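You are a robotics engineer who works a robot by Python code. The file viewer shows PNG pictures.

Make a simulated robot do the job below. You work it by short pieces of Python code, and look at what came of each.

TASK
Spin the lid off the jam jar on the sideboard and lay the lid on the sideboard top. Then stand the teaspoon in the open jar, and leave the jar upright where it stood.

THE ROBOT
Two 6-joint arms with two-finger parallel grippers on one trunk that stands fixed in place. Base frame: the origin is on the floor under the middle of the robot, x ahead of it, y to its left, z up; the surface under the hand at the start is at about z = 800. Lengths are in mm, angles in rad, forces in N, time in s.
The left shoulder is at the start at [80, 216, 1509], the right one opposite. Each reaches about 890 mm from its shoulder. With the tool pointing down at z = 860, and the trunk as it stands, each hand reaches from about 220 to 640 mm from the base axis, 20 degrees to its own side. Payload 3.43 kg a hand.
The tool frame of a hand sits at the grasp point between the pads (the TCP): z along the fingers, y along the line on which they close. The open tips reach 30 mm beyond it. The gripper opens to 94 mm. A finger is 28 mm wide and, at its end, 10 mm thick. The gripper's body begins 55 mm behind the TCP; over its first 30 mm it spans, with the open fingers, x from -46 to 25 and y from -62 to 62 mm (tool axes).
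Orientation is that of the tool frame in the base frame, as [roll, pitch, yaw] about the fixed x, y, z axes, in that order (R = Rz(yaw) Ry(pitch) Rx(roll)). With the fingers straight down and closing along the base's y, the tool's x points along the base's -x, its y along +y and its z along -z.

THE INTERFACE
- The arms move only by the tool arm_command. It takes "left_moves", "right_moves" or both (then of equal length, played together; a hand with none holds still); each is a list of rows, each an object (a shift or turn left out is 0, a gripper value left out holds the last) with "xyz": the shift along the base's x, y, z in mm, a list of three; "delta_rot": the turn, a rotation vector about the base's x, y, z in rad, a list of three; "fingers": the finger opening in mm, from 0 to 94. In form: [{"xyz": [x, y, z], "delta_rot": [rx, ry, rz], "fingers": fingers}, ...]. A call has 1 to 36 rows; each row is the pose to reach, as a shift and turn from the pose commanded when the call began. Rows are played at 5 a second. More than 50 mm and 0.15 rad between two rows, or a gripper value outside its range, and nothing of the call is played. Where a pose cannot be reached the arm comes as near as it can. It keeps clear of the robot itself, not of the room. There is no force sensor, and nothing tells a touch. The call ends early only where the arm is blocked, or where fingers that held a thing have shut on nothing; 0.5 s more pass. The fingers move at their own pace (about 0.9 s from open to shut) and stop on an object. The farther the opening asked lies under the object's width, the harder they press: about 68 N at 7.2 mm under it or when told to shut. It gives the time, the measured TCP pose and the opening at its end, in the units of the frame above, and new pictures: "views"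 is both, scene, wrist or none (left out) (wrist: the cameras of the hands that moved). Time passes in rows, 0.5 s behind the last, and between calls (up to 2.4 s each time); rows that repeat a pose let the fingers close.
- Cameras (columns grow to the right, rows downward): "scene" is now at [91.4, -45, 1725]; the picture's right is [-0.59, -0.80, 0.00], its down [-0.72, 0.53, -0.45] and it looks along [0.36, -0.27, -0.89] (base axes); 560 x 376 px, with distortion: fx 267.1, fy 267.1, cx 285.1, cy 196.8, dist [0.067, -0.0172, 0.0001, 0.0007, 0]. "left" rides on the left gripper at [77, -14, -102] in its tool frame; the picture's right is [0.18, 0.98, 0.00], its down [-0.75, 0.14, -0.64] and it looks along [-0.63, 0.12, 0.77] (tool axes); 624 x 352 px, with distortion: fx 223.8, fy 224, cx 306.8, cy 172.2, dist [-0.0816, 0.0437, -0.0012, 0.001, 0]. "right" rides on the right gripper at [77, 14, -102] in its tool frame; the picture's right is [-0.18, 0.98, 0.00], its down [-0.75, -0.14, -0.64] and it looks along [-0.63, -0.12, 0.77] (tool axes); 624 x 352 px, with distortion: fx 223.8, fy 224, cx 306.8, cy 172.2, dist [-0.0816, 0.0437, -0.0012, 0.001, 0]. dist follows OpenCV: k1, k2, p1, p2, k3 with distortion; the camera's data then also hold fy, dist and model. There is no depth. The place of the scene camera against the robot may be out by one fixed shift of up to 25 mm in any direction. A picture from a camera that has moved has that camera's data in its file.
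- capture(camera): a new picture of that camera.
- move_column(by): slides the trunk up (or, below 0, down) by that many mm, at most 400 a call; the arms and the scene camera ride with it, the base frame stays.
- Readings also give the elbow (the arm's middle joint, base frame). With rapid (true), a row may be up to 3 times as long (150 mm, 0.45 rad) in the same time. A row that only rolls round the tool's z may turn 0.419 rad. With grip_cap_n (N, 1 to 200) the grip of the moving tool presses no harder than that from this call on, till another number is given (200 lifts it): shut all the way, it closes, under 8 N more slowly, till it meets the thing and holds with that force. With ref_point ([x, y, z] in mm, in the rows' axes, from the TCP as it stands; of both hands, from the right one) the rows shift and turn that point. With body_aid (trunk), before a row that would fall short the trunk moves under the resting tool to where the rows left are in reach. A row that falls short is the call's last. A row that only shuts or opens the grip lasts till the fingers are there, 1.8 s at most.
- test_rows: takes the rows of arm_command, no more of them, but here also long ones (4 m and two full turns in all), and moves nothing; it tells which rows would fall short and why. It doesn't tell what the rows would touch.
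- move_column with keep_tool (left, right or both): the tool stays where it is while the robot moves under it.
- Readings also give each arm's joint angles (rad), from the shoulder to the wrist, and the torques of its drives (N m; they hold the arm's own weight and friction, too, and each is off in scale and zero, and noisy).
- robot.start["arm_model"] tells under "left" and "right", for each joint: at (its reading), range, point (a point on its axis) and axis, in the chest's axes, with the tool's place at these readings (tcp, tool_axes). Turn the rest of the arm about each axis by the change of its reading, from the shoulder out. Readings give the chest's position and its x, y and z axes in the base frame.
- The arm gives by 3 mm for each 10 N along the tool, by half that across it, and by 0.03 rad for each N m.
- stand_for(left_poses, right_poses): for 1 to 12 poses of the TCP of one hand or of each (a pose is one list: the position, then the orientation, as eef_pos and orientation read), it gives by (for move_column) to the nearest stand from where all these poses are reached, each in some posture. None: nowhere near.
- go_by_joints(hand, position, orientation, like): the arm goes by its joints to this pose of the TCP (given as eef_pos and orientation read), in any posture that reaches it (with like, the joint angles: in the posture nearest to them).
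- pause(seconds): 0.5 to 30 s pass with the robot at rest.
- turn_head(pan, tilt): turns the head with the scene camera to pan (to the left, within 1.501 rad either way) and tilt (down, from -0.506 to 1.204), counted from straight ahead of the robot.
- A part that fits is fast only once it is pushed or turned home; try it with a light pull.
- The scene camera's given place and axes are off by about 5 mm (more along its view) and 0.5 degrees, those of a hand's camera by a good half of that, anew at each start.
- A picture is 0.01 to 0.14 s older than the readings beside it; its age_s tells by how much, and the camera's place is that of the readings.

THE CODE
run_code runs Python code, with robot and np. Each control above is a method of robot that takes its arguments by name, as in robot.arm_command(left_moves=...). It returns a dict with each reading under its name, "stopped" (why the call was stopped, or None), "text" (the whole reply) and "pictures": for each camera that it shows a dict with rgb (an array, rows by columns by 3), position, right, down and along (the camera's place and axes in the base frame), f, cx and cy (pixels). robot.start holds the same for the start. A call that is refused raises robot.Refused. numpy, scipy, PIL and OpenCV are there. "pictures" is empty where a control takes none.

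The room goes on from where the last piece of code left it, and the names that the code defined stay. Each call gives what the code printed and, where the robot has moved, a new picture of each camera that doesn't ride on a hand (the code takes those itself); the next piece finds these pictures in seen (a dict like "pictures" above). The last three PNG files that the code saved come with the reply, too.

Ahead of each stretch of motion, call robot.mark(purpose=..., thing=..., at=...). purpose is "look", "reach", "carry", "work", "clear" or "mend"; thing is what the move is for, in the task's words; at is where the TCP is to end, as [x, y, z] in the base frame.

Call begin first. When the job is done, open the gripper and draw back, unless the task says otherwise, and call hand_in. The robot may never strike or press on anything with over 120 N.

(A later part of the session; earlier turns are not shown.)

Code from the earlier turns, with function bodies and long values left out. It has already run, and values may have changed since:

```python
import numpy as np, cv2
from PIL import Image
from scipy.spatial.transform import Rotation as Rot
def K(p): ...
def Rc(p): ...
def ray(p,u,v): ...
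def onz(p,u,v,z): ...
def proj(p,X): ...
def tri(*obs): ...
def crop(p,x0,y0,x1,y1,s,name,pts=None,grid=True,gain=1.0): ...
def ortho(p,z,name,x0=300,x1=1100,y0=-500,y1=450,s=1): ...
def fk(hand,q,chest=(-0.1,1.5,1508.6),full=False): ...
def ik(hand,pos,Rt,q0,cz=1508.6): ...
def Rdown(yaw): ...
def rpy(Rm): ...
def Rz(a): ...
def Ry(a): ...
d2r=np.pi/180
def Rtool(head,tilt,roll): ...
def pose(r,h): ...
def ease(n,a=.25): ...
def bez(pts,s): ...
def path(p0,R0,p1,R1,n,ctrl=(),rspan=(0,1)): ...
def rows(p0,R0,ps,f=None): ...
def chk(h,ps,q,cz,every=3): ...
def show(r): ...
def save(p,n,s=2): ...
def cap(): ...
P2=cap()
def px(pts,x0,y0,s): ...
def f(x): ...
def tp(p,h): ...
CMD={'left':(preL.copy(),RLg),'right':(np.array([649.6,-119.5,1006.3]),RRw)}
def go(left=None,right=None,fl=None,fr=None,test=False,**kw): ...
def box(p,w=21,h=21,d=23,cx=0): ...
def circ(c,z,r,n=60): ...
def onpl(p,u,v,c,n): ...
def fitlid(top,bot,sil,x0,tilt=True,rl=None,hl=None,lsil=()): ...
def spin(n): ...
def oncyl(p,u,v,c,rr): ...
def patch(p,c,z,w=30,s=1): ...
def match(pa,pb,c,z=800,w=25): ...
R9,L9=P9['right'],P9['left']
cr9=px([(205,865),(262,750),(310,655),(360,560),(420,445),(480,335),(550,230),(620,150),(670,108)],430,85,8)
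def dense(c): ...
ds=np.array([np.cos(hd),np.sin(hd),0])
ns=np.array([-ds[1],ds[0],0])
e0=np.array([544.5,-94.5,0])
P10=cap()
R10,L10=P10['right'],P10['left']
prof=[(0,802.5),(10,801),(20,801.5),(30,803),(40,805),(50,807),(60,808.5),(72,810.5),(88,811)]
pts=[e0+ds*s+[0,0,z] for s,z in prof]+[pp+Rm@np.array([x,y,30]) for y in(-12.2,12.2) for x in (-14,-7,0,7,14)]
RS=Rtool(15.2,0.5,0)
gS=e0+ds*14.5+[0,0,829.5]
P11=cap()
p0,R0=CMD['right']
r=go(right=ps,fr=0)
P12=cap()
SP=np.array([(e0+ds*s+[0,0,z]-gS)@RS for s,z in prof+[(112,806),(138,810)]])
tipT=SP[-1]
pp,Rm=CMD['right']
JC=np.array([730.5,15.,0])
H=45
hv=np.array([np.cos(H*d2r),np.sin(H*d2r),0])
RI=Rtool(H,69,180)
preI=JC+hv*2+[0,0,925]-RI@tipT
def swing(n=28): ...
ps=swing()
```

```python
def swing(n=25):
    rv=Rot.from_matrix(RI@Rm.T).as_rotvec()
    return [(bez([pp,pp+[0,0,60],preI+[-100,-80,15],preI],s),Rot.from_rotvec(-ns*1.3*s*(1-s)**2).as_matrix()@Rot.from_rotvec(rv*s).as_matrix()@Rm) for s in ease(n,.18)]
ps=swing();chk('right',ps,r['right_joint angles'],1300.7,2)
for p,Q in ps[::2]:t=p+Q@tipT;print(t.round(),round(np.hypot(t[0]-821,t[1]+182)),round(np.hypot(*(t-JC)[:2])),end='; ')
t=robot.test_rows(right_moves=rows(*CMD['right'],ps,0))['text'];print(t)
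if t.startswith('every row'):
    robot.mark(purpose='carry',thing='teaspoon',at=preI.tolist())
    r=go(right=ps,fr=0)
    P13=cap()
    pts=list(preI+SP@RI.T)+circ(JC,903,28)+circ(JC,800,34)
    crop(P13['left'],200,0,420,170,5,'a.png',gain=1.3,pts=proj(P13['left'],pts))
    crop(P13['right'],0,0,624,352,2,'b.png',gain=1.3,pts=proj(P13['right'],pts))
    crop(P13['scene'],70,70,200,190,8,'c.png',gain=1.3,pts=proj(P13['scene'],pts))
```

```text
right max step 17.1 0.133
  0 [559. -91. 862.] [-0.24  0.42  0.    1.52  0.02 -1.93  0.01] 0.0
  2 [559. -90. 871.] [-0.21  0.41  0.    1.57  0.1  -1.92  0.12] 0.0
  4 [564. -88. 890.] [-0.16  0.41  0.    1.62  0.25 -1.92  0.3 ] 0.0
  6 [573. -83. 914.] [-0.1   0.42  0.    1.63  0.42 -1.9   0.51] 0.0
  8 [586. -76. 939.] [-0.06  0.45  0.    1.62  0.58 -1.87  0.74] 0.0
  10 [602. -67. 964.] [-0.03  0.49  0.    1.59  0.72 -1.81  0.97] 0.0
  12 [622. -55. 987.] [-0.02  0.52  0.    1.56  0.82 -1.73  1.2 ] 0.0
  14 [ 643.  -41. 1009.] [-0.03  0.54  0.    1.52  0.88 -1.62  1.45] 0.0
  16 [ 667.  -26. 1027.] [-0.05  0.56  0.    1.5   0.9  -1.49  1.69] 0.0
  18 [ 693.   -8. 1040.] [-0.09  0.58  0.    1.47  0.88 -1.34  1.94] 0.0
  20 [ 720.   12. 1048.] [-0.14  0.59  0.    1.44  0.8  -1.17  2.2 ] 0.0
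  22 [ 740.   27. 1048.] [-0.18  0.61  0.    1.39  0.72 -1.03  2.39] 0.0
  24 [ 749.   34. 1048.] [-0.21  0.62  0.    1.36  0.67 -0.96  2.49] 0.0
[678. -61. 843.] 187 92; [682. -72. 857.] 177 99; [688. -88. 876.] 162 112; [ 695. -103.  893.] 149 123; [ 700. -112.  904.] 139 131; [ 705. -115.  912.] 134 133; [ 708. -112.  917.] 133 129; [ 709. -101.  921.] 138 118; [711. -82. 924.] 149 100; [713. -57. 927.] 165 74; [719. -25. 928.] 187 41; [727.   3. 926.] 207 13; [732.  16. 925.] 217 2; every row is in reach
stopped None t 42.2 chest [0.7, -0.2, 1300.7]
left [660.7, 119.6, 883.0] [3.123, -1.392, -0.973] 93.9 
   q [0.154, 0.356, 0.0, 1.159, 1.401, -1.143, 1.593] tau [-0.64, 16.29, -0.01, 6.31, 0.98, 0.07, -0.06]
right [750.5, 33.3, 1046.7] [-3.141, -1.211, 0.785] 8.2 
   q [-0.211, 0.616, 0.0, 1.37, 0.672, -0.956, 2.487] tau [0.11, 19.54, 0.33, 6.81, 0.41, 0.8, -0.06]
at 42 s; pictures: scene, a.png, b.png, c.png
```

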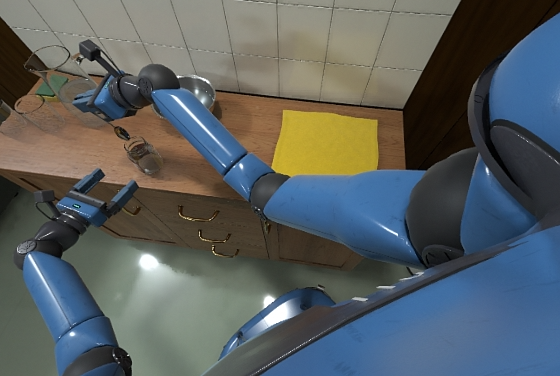

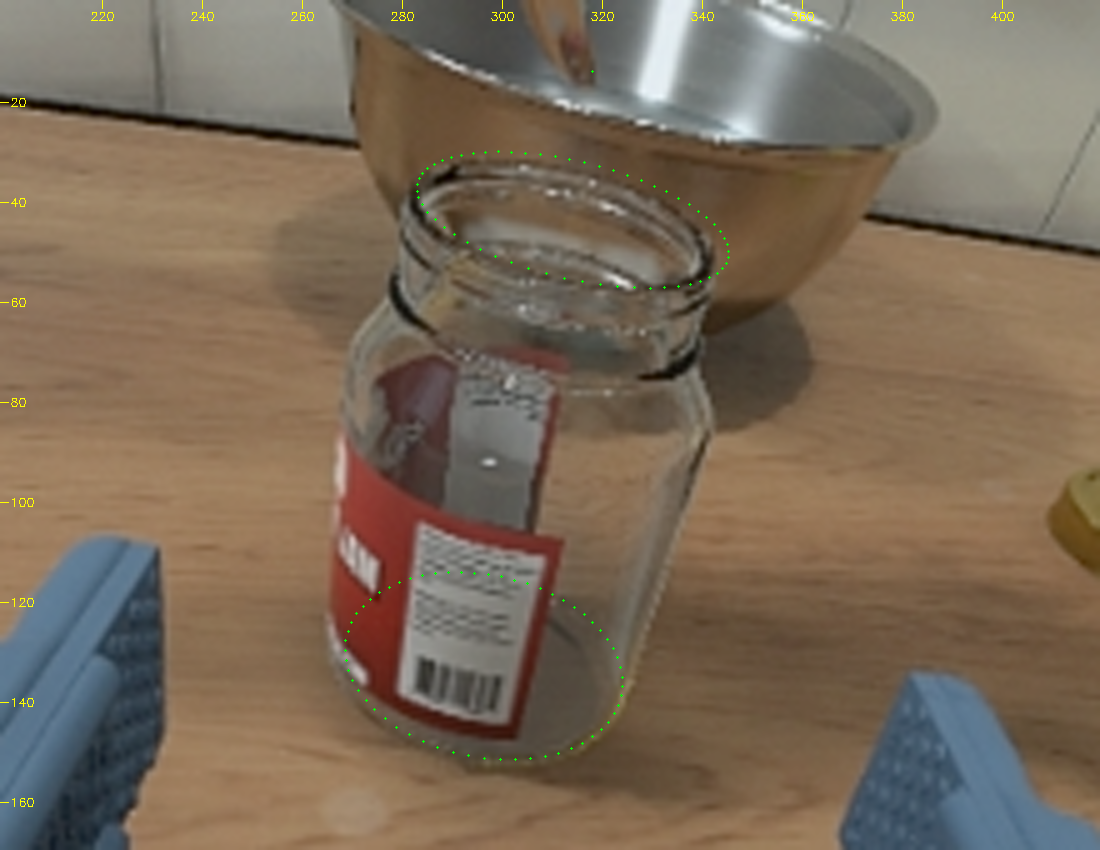

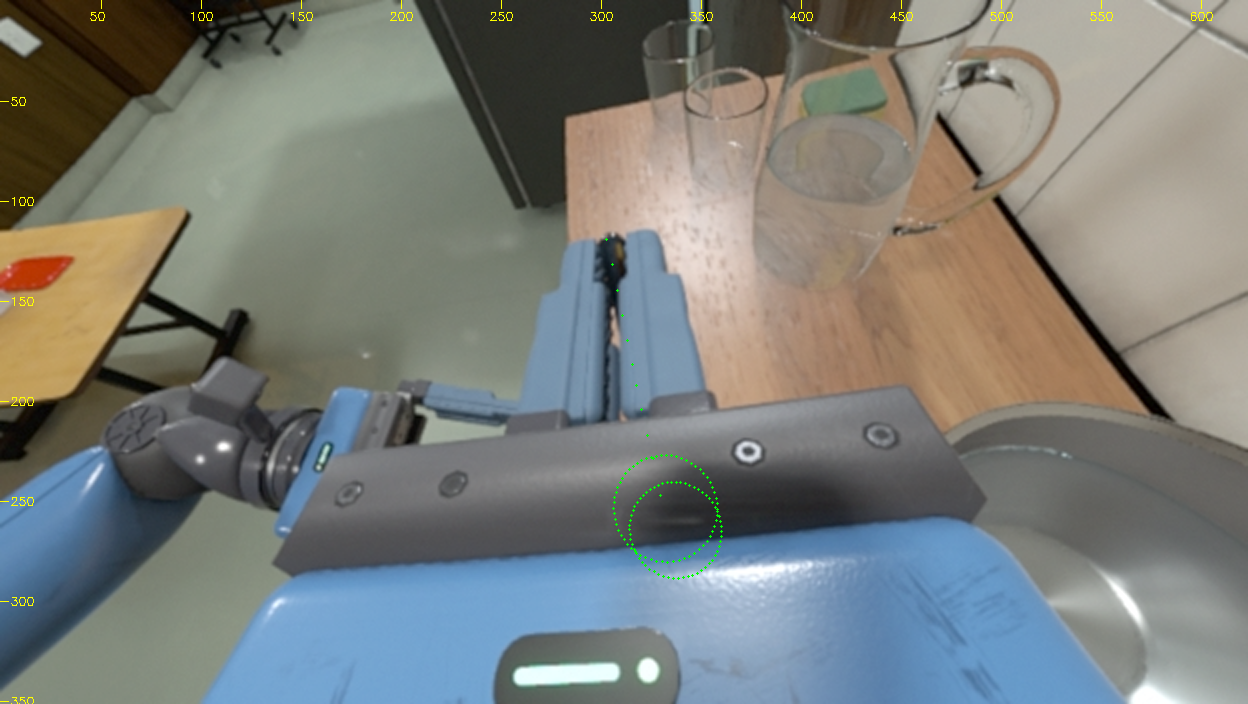

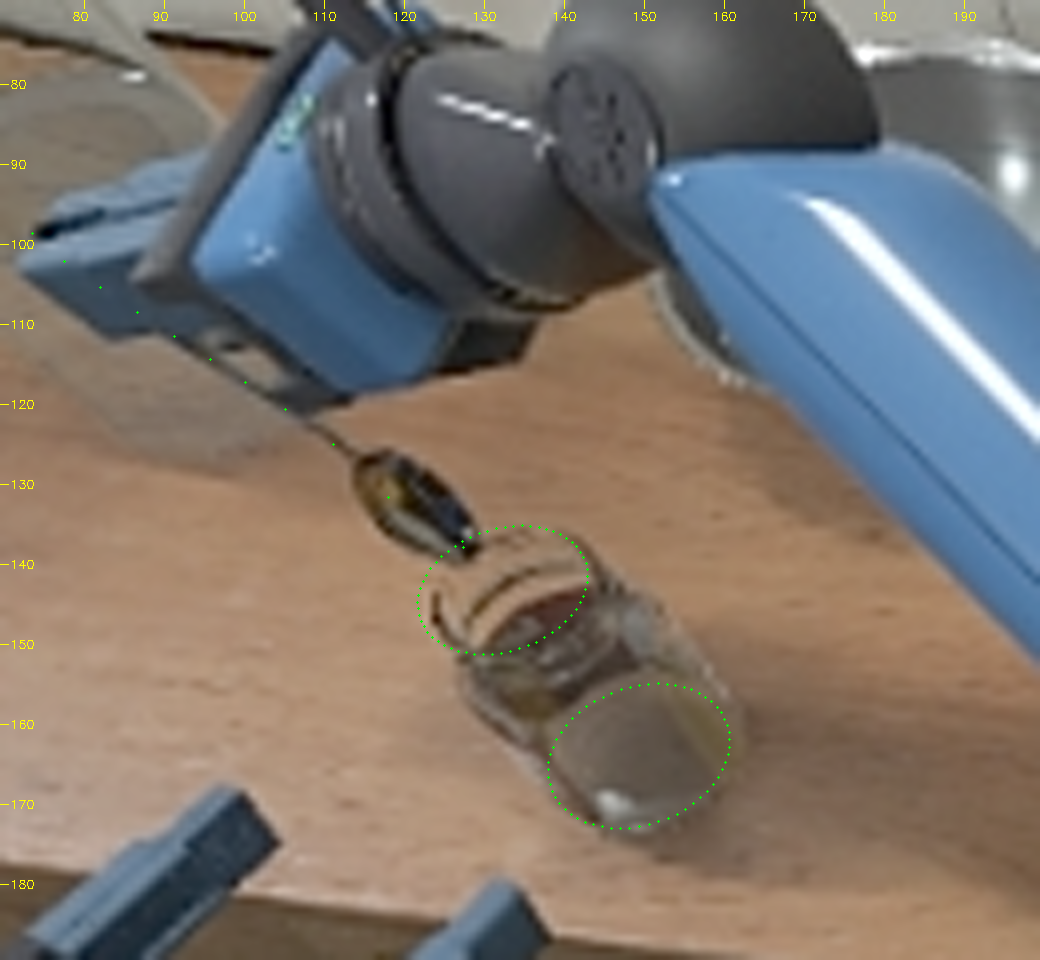

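```python
t0=preI+RI@tipT;t1=JC+hv*-17+[0,0,807]
ps=[]
for s in ease(11,.3):
    Q=Rtool(H,69+4*s,180);ps.append((t0+(t1-t0)*s-Q@tipT,Q))
chk('right',ps,r['right_joint angles'],1300.7,5)
t=robot.test_rows(right_moves=rows(*CMD['right'],ps,0))['text'];print(t)
if t.startswith('every row'):
    robot.mark(purpose='carry',thing='teaspoon',at=ps[-1][0].tolist())
    r=go(right=ps,fr=0)
    P14=cap();pp,Rm=CMD['right']
    pts=list(pp+SP@Rm.T)
    crop(P14['left'],220,0,400,170,6,'a.png',gain=1.3,pts=proj(P14['left'],pts))
    crop(P14['right'],200,70,420,230,5,'b.png',gain=1.3)
    crop(P14['scene'],90,90,200,190,8,'c.png',gain=1.3)
```

```text
right max step 14.6 0.009
  0 [ 749.   34. 1044.] [-0.21  0.61  0.    1.36  0.68 -0.95  2.48] 0.0
  5 [738.  23. 982.] [-0.19  0.53  0.    1.29  0.81 -0.82  2.3 ] 0.0
  10 [730.  15. 931.] [-0.17  0.48  0.    1.19  0.98 -0.72  2.1 ] 0.0
every row is in reach
stopped None t 44.9 chest [0.7, -0.3, 1300.7]
left [660.7, 119.4, 883.0] [3.123, -1.392, -0.975] 93.9 
   q [0.154, 0.356, 0.0, 1.159, 1.401, -1.143, 1.593] tau [-0.25, 15.96, 0.13, 6.56, 0.91, 0.17, -0.12]
right [730.7, 14.2, 930.8] [-3.14, -1.27, 0.784] 8.2 
   q [-0.178, 0.48, 0.0, 1.192, 0.972, -0.724, 2.107] tau [0.18, 17.82, 0.66, 7.77, 0.5, 0.32, 0.04]
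at 45 s; pictures: scene, a.png, b.png, c.png
```

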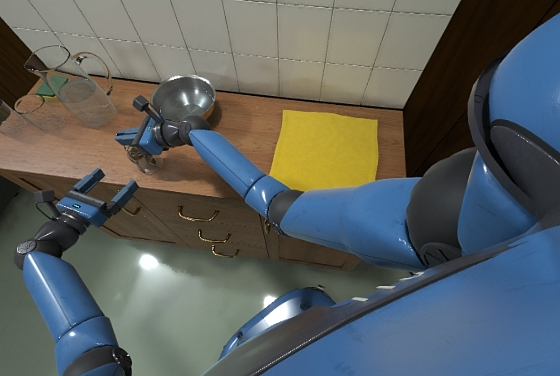

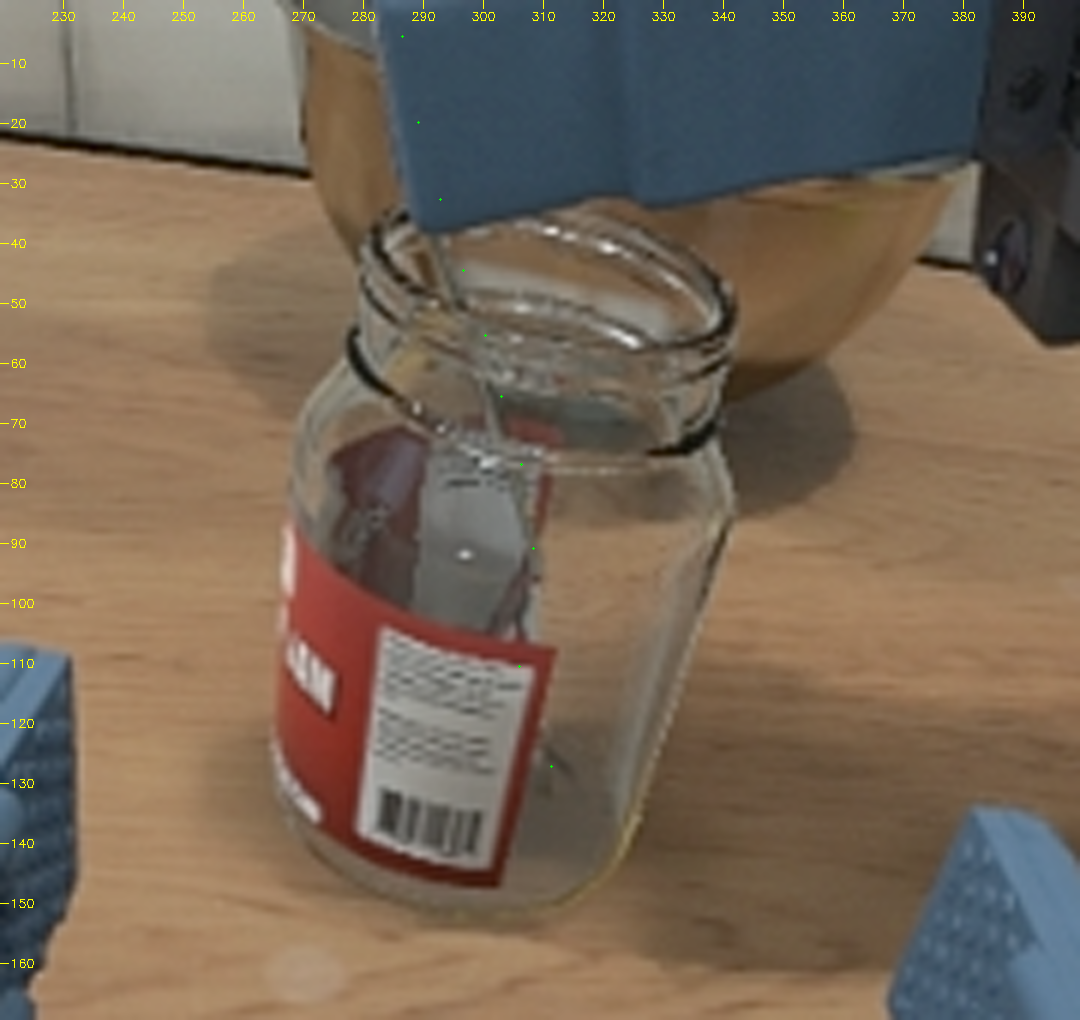

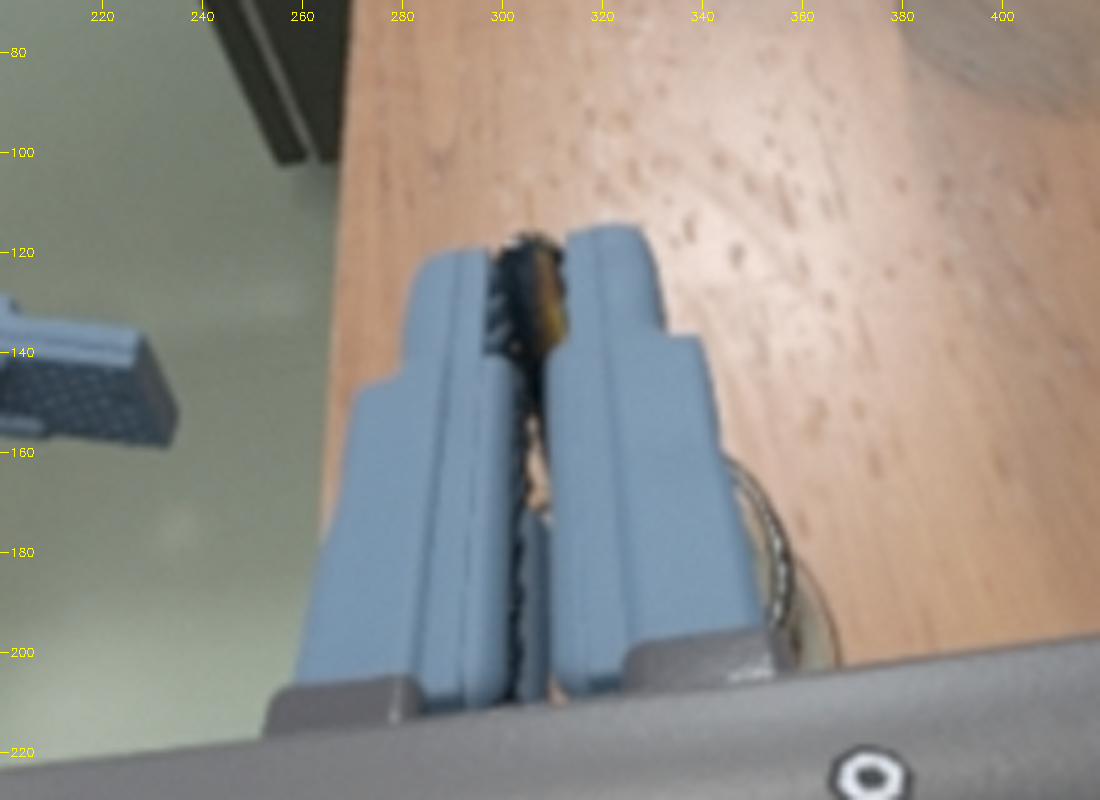

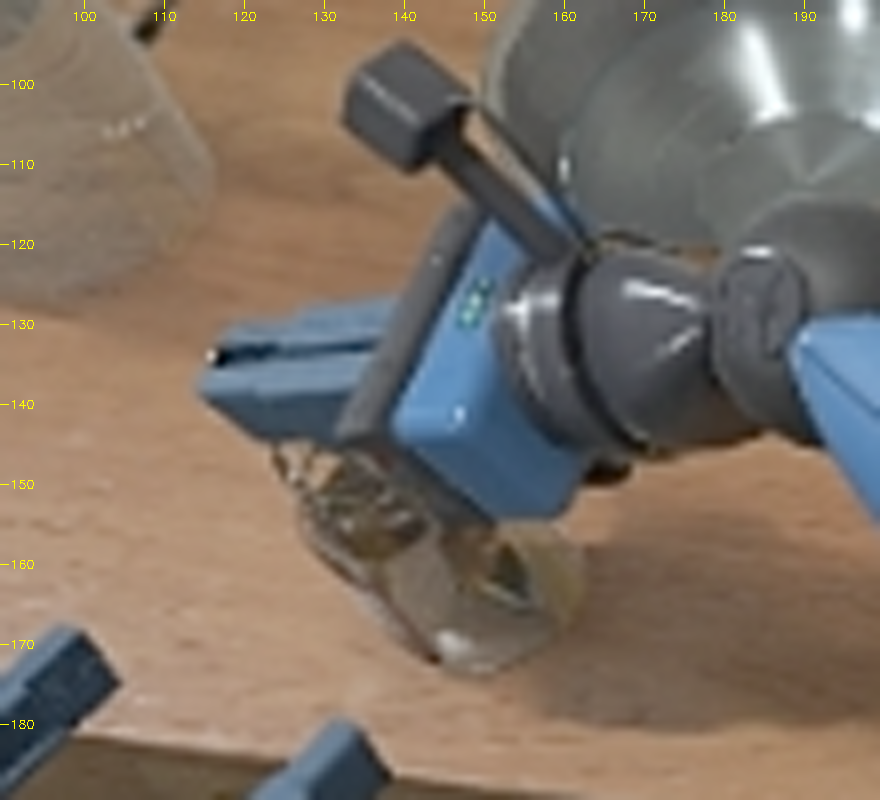

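```python
pp,Rm=CMD['right'];back=pp-150*Rm[:,2]+[0,0,25]
ps=[(pp,Rm)]*2+path(pp,Rm,back,Rm,9)
t=robot.test_rows(right_moves=rows(pp,Rm,ps,36))['text'];print(t)
if t.startswith('every row'):
    robot.mark(purpose='clear',thing='teaspoon',at=back.tolist())
    r=go(right=ps,fr=36)
    P15=cap()
    crop(P15['left'],0,0,624,352,2,'a.png',gain=1.2,grid=False)
    crop(P15['right'],0,0,624,352,2,'b.png',grid=False)
    a=np.hstack([P2['scene']['rgb'][30:215,0:260],P15['scene']['rgb'][30:215,0:260]])
    Image.fromarray(cv2.resize(a,None,fx=3,fy=3,interpolation=cv2.INTER_CUBIC)).save('c.png')
```

```text
every row is in reach
stopped None t 47.9 chest [0.6, -0.4, 1300.7]
left [660.7, 119.4, 883.1] [3.123, -1.392, -0.975] 93.9 
   q [0.154, 0.356, 0.0, 1.159, 1.401, -1.143, 1.593] tau [-0.4, 16.16, -0.02, 6.39, 0.96, 0.17, -0.05]
right [628.6, -86.4, 999.1] [-3.134, -1.279, 0.779] 36.1 
   q [0.024, 0.199, 0.0, 1.827, 0.904, -1.086, 2.316] tau [0.37, 12.98, 0.04, 6.25, 0.72, 0.5, 0.0]
at 48 s; pictures: scene, a.png, b.png, c.png
```

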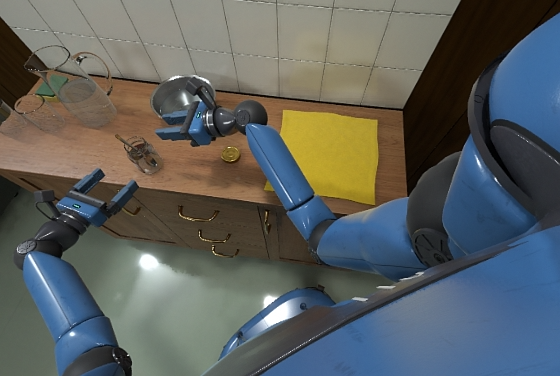

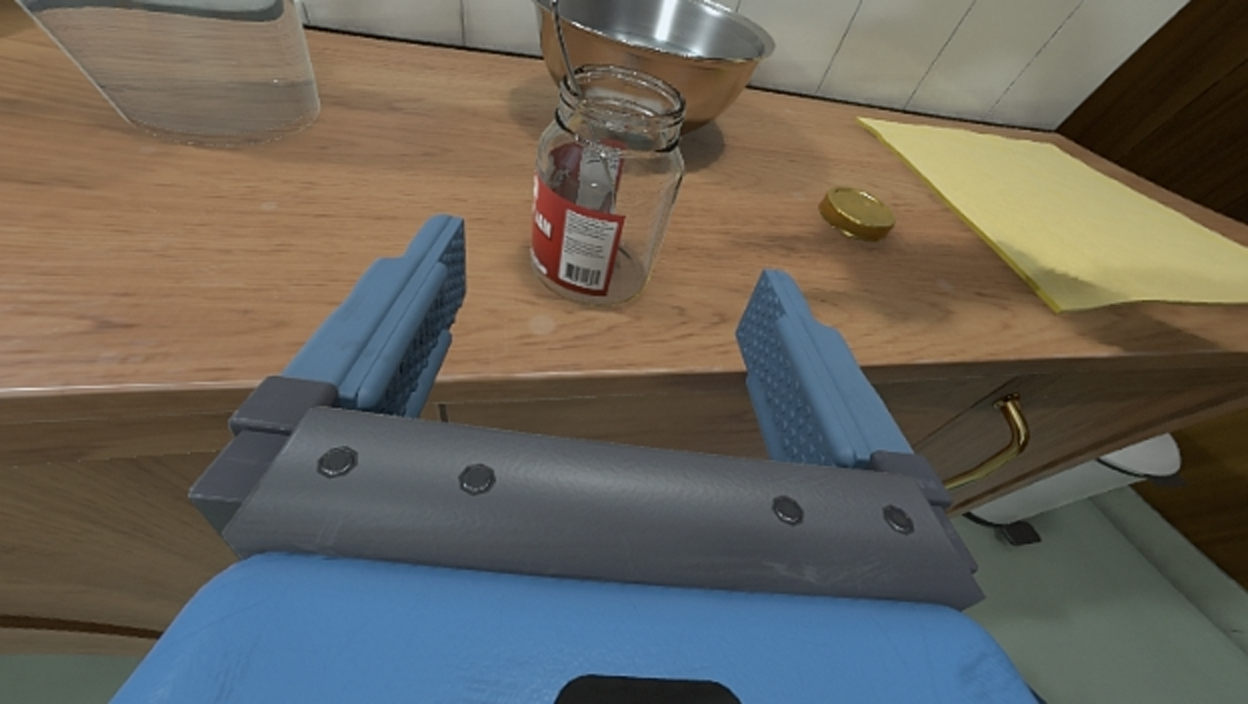

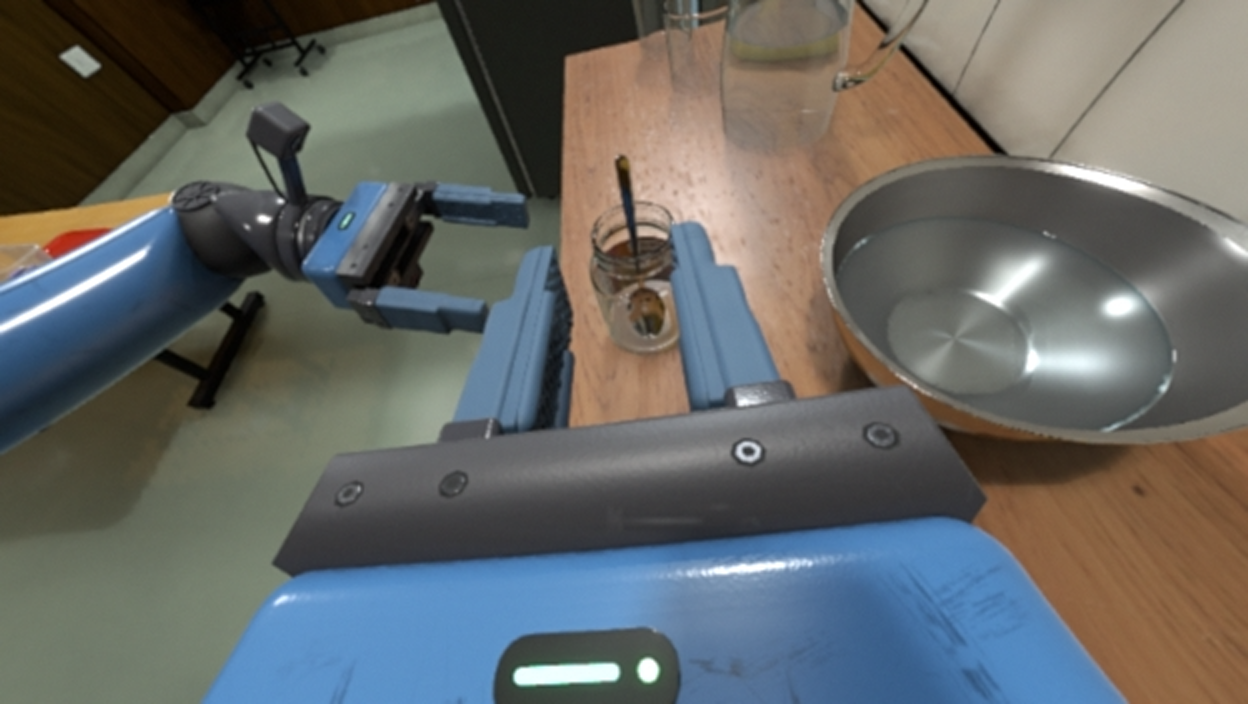

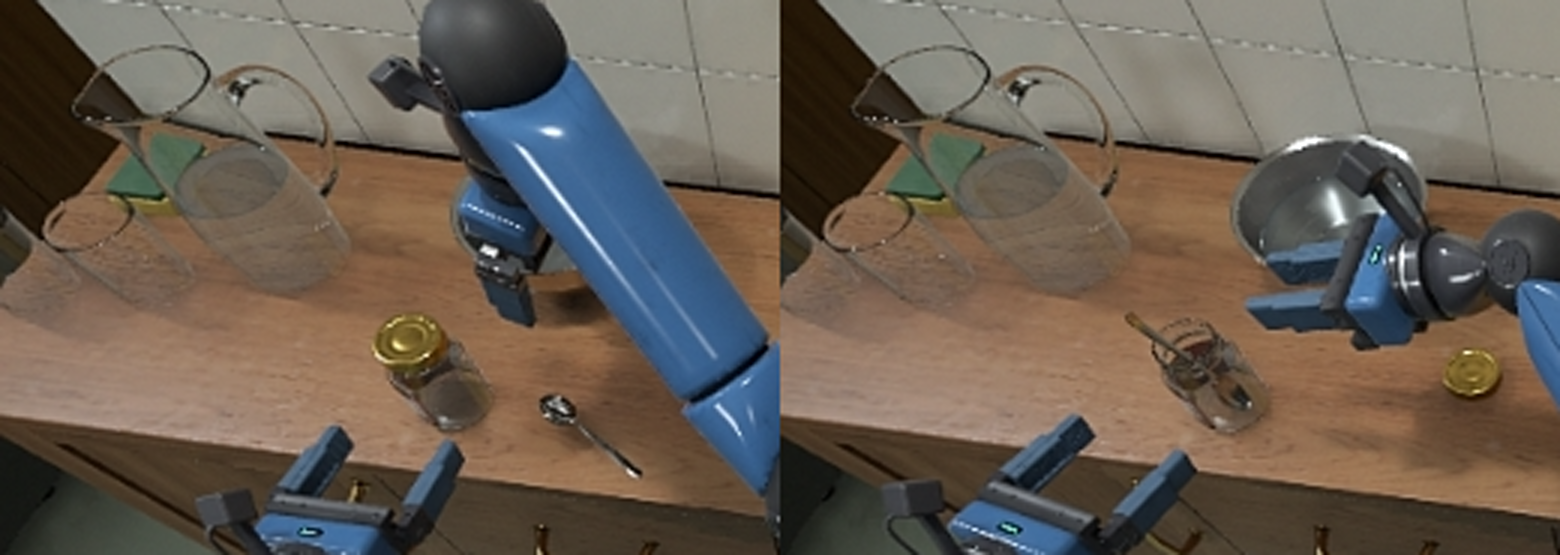

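Request:
hand_in()

```text
Handed in.
```

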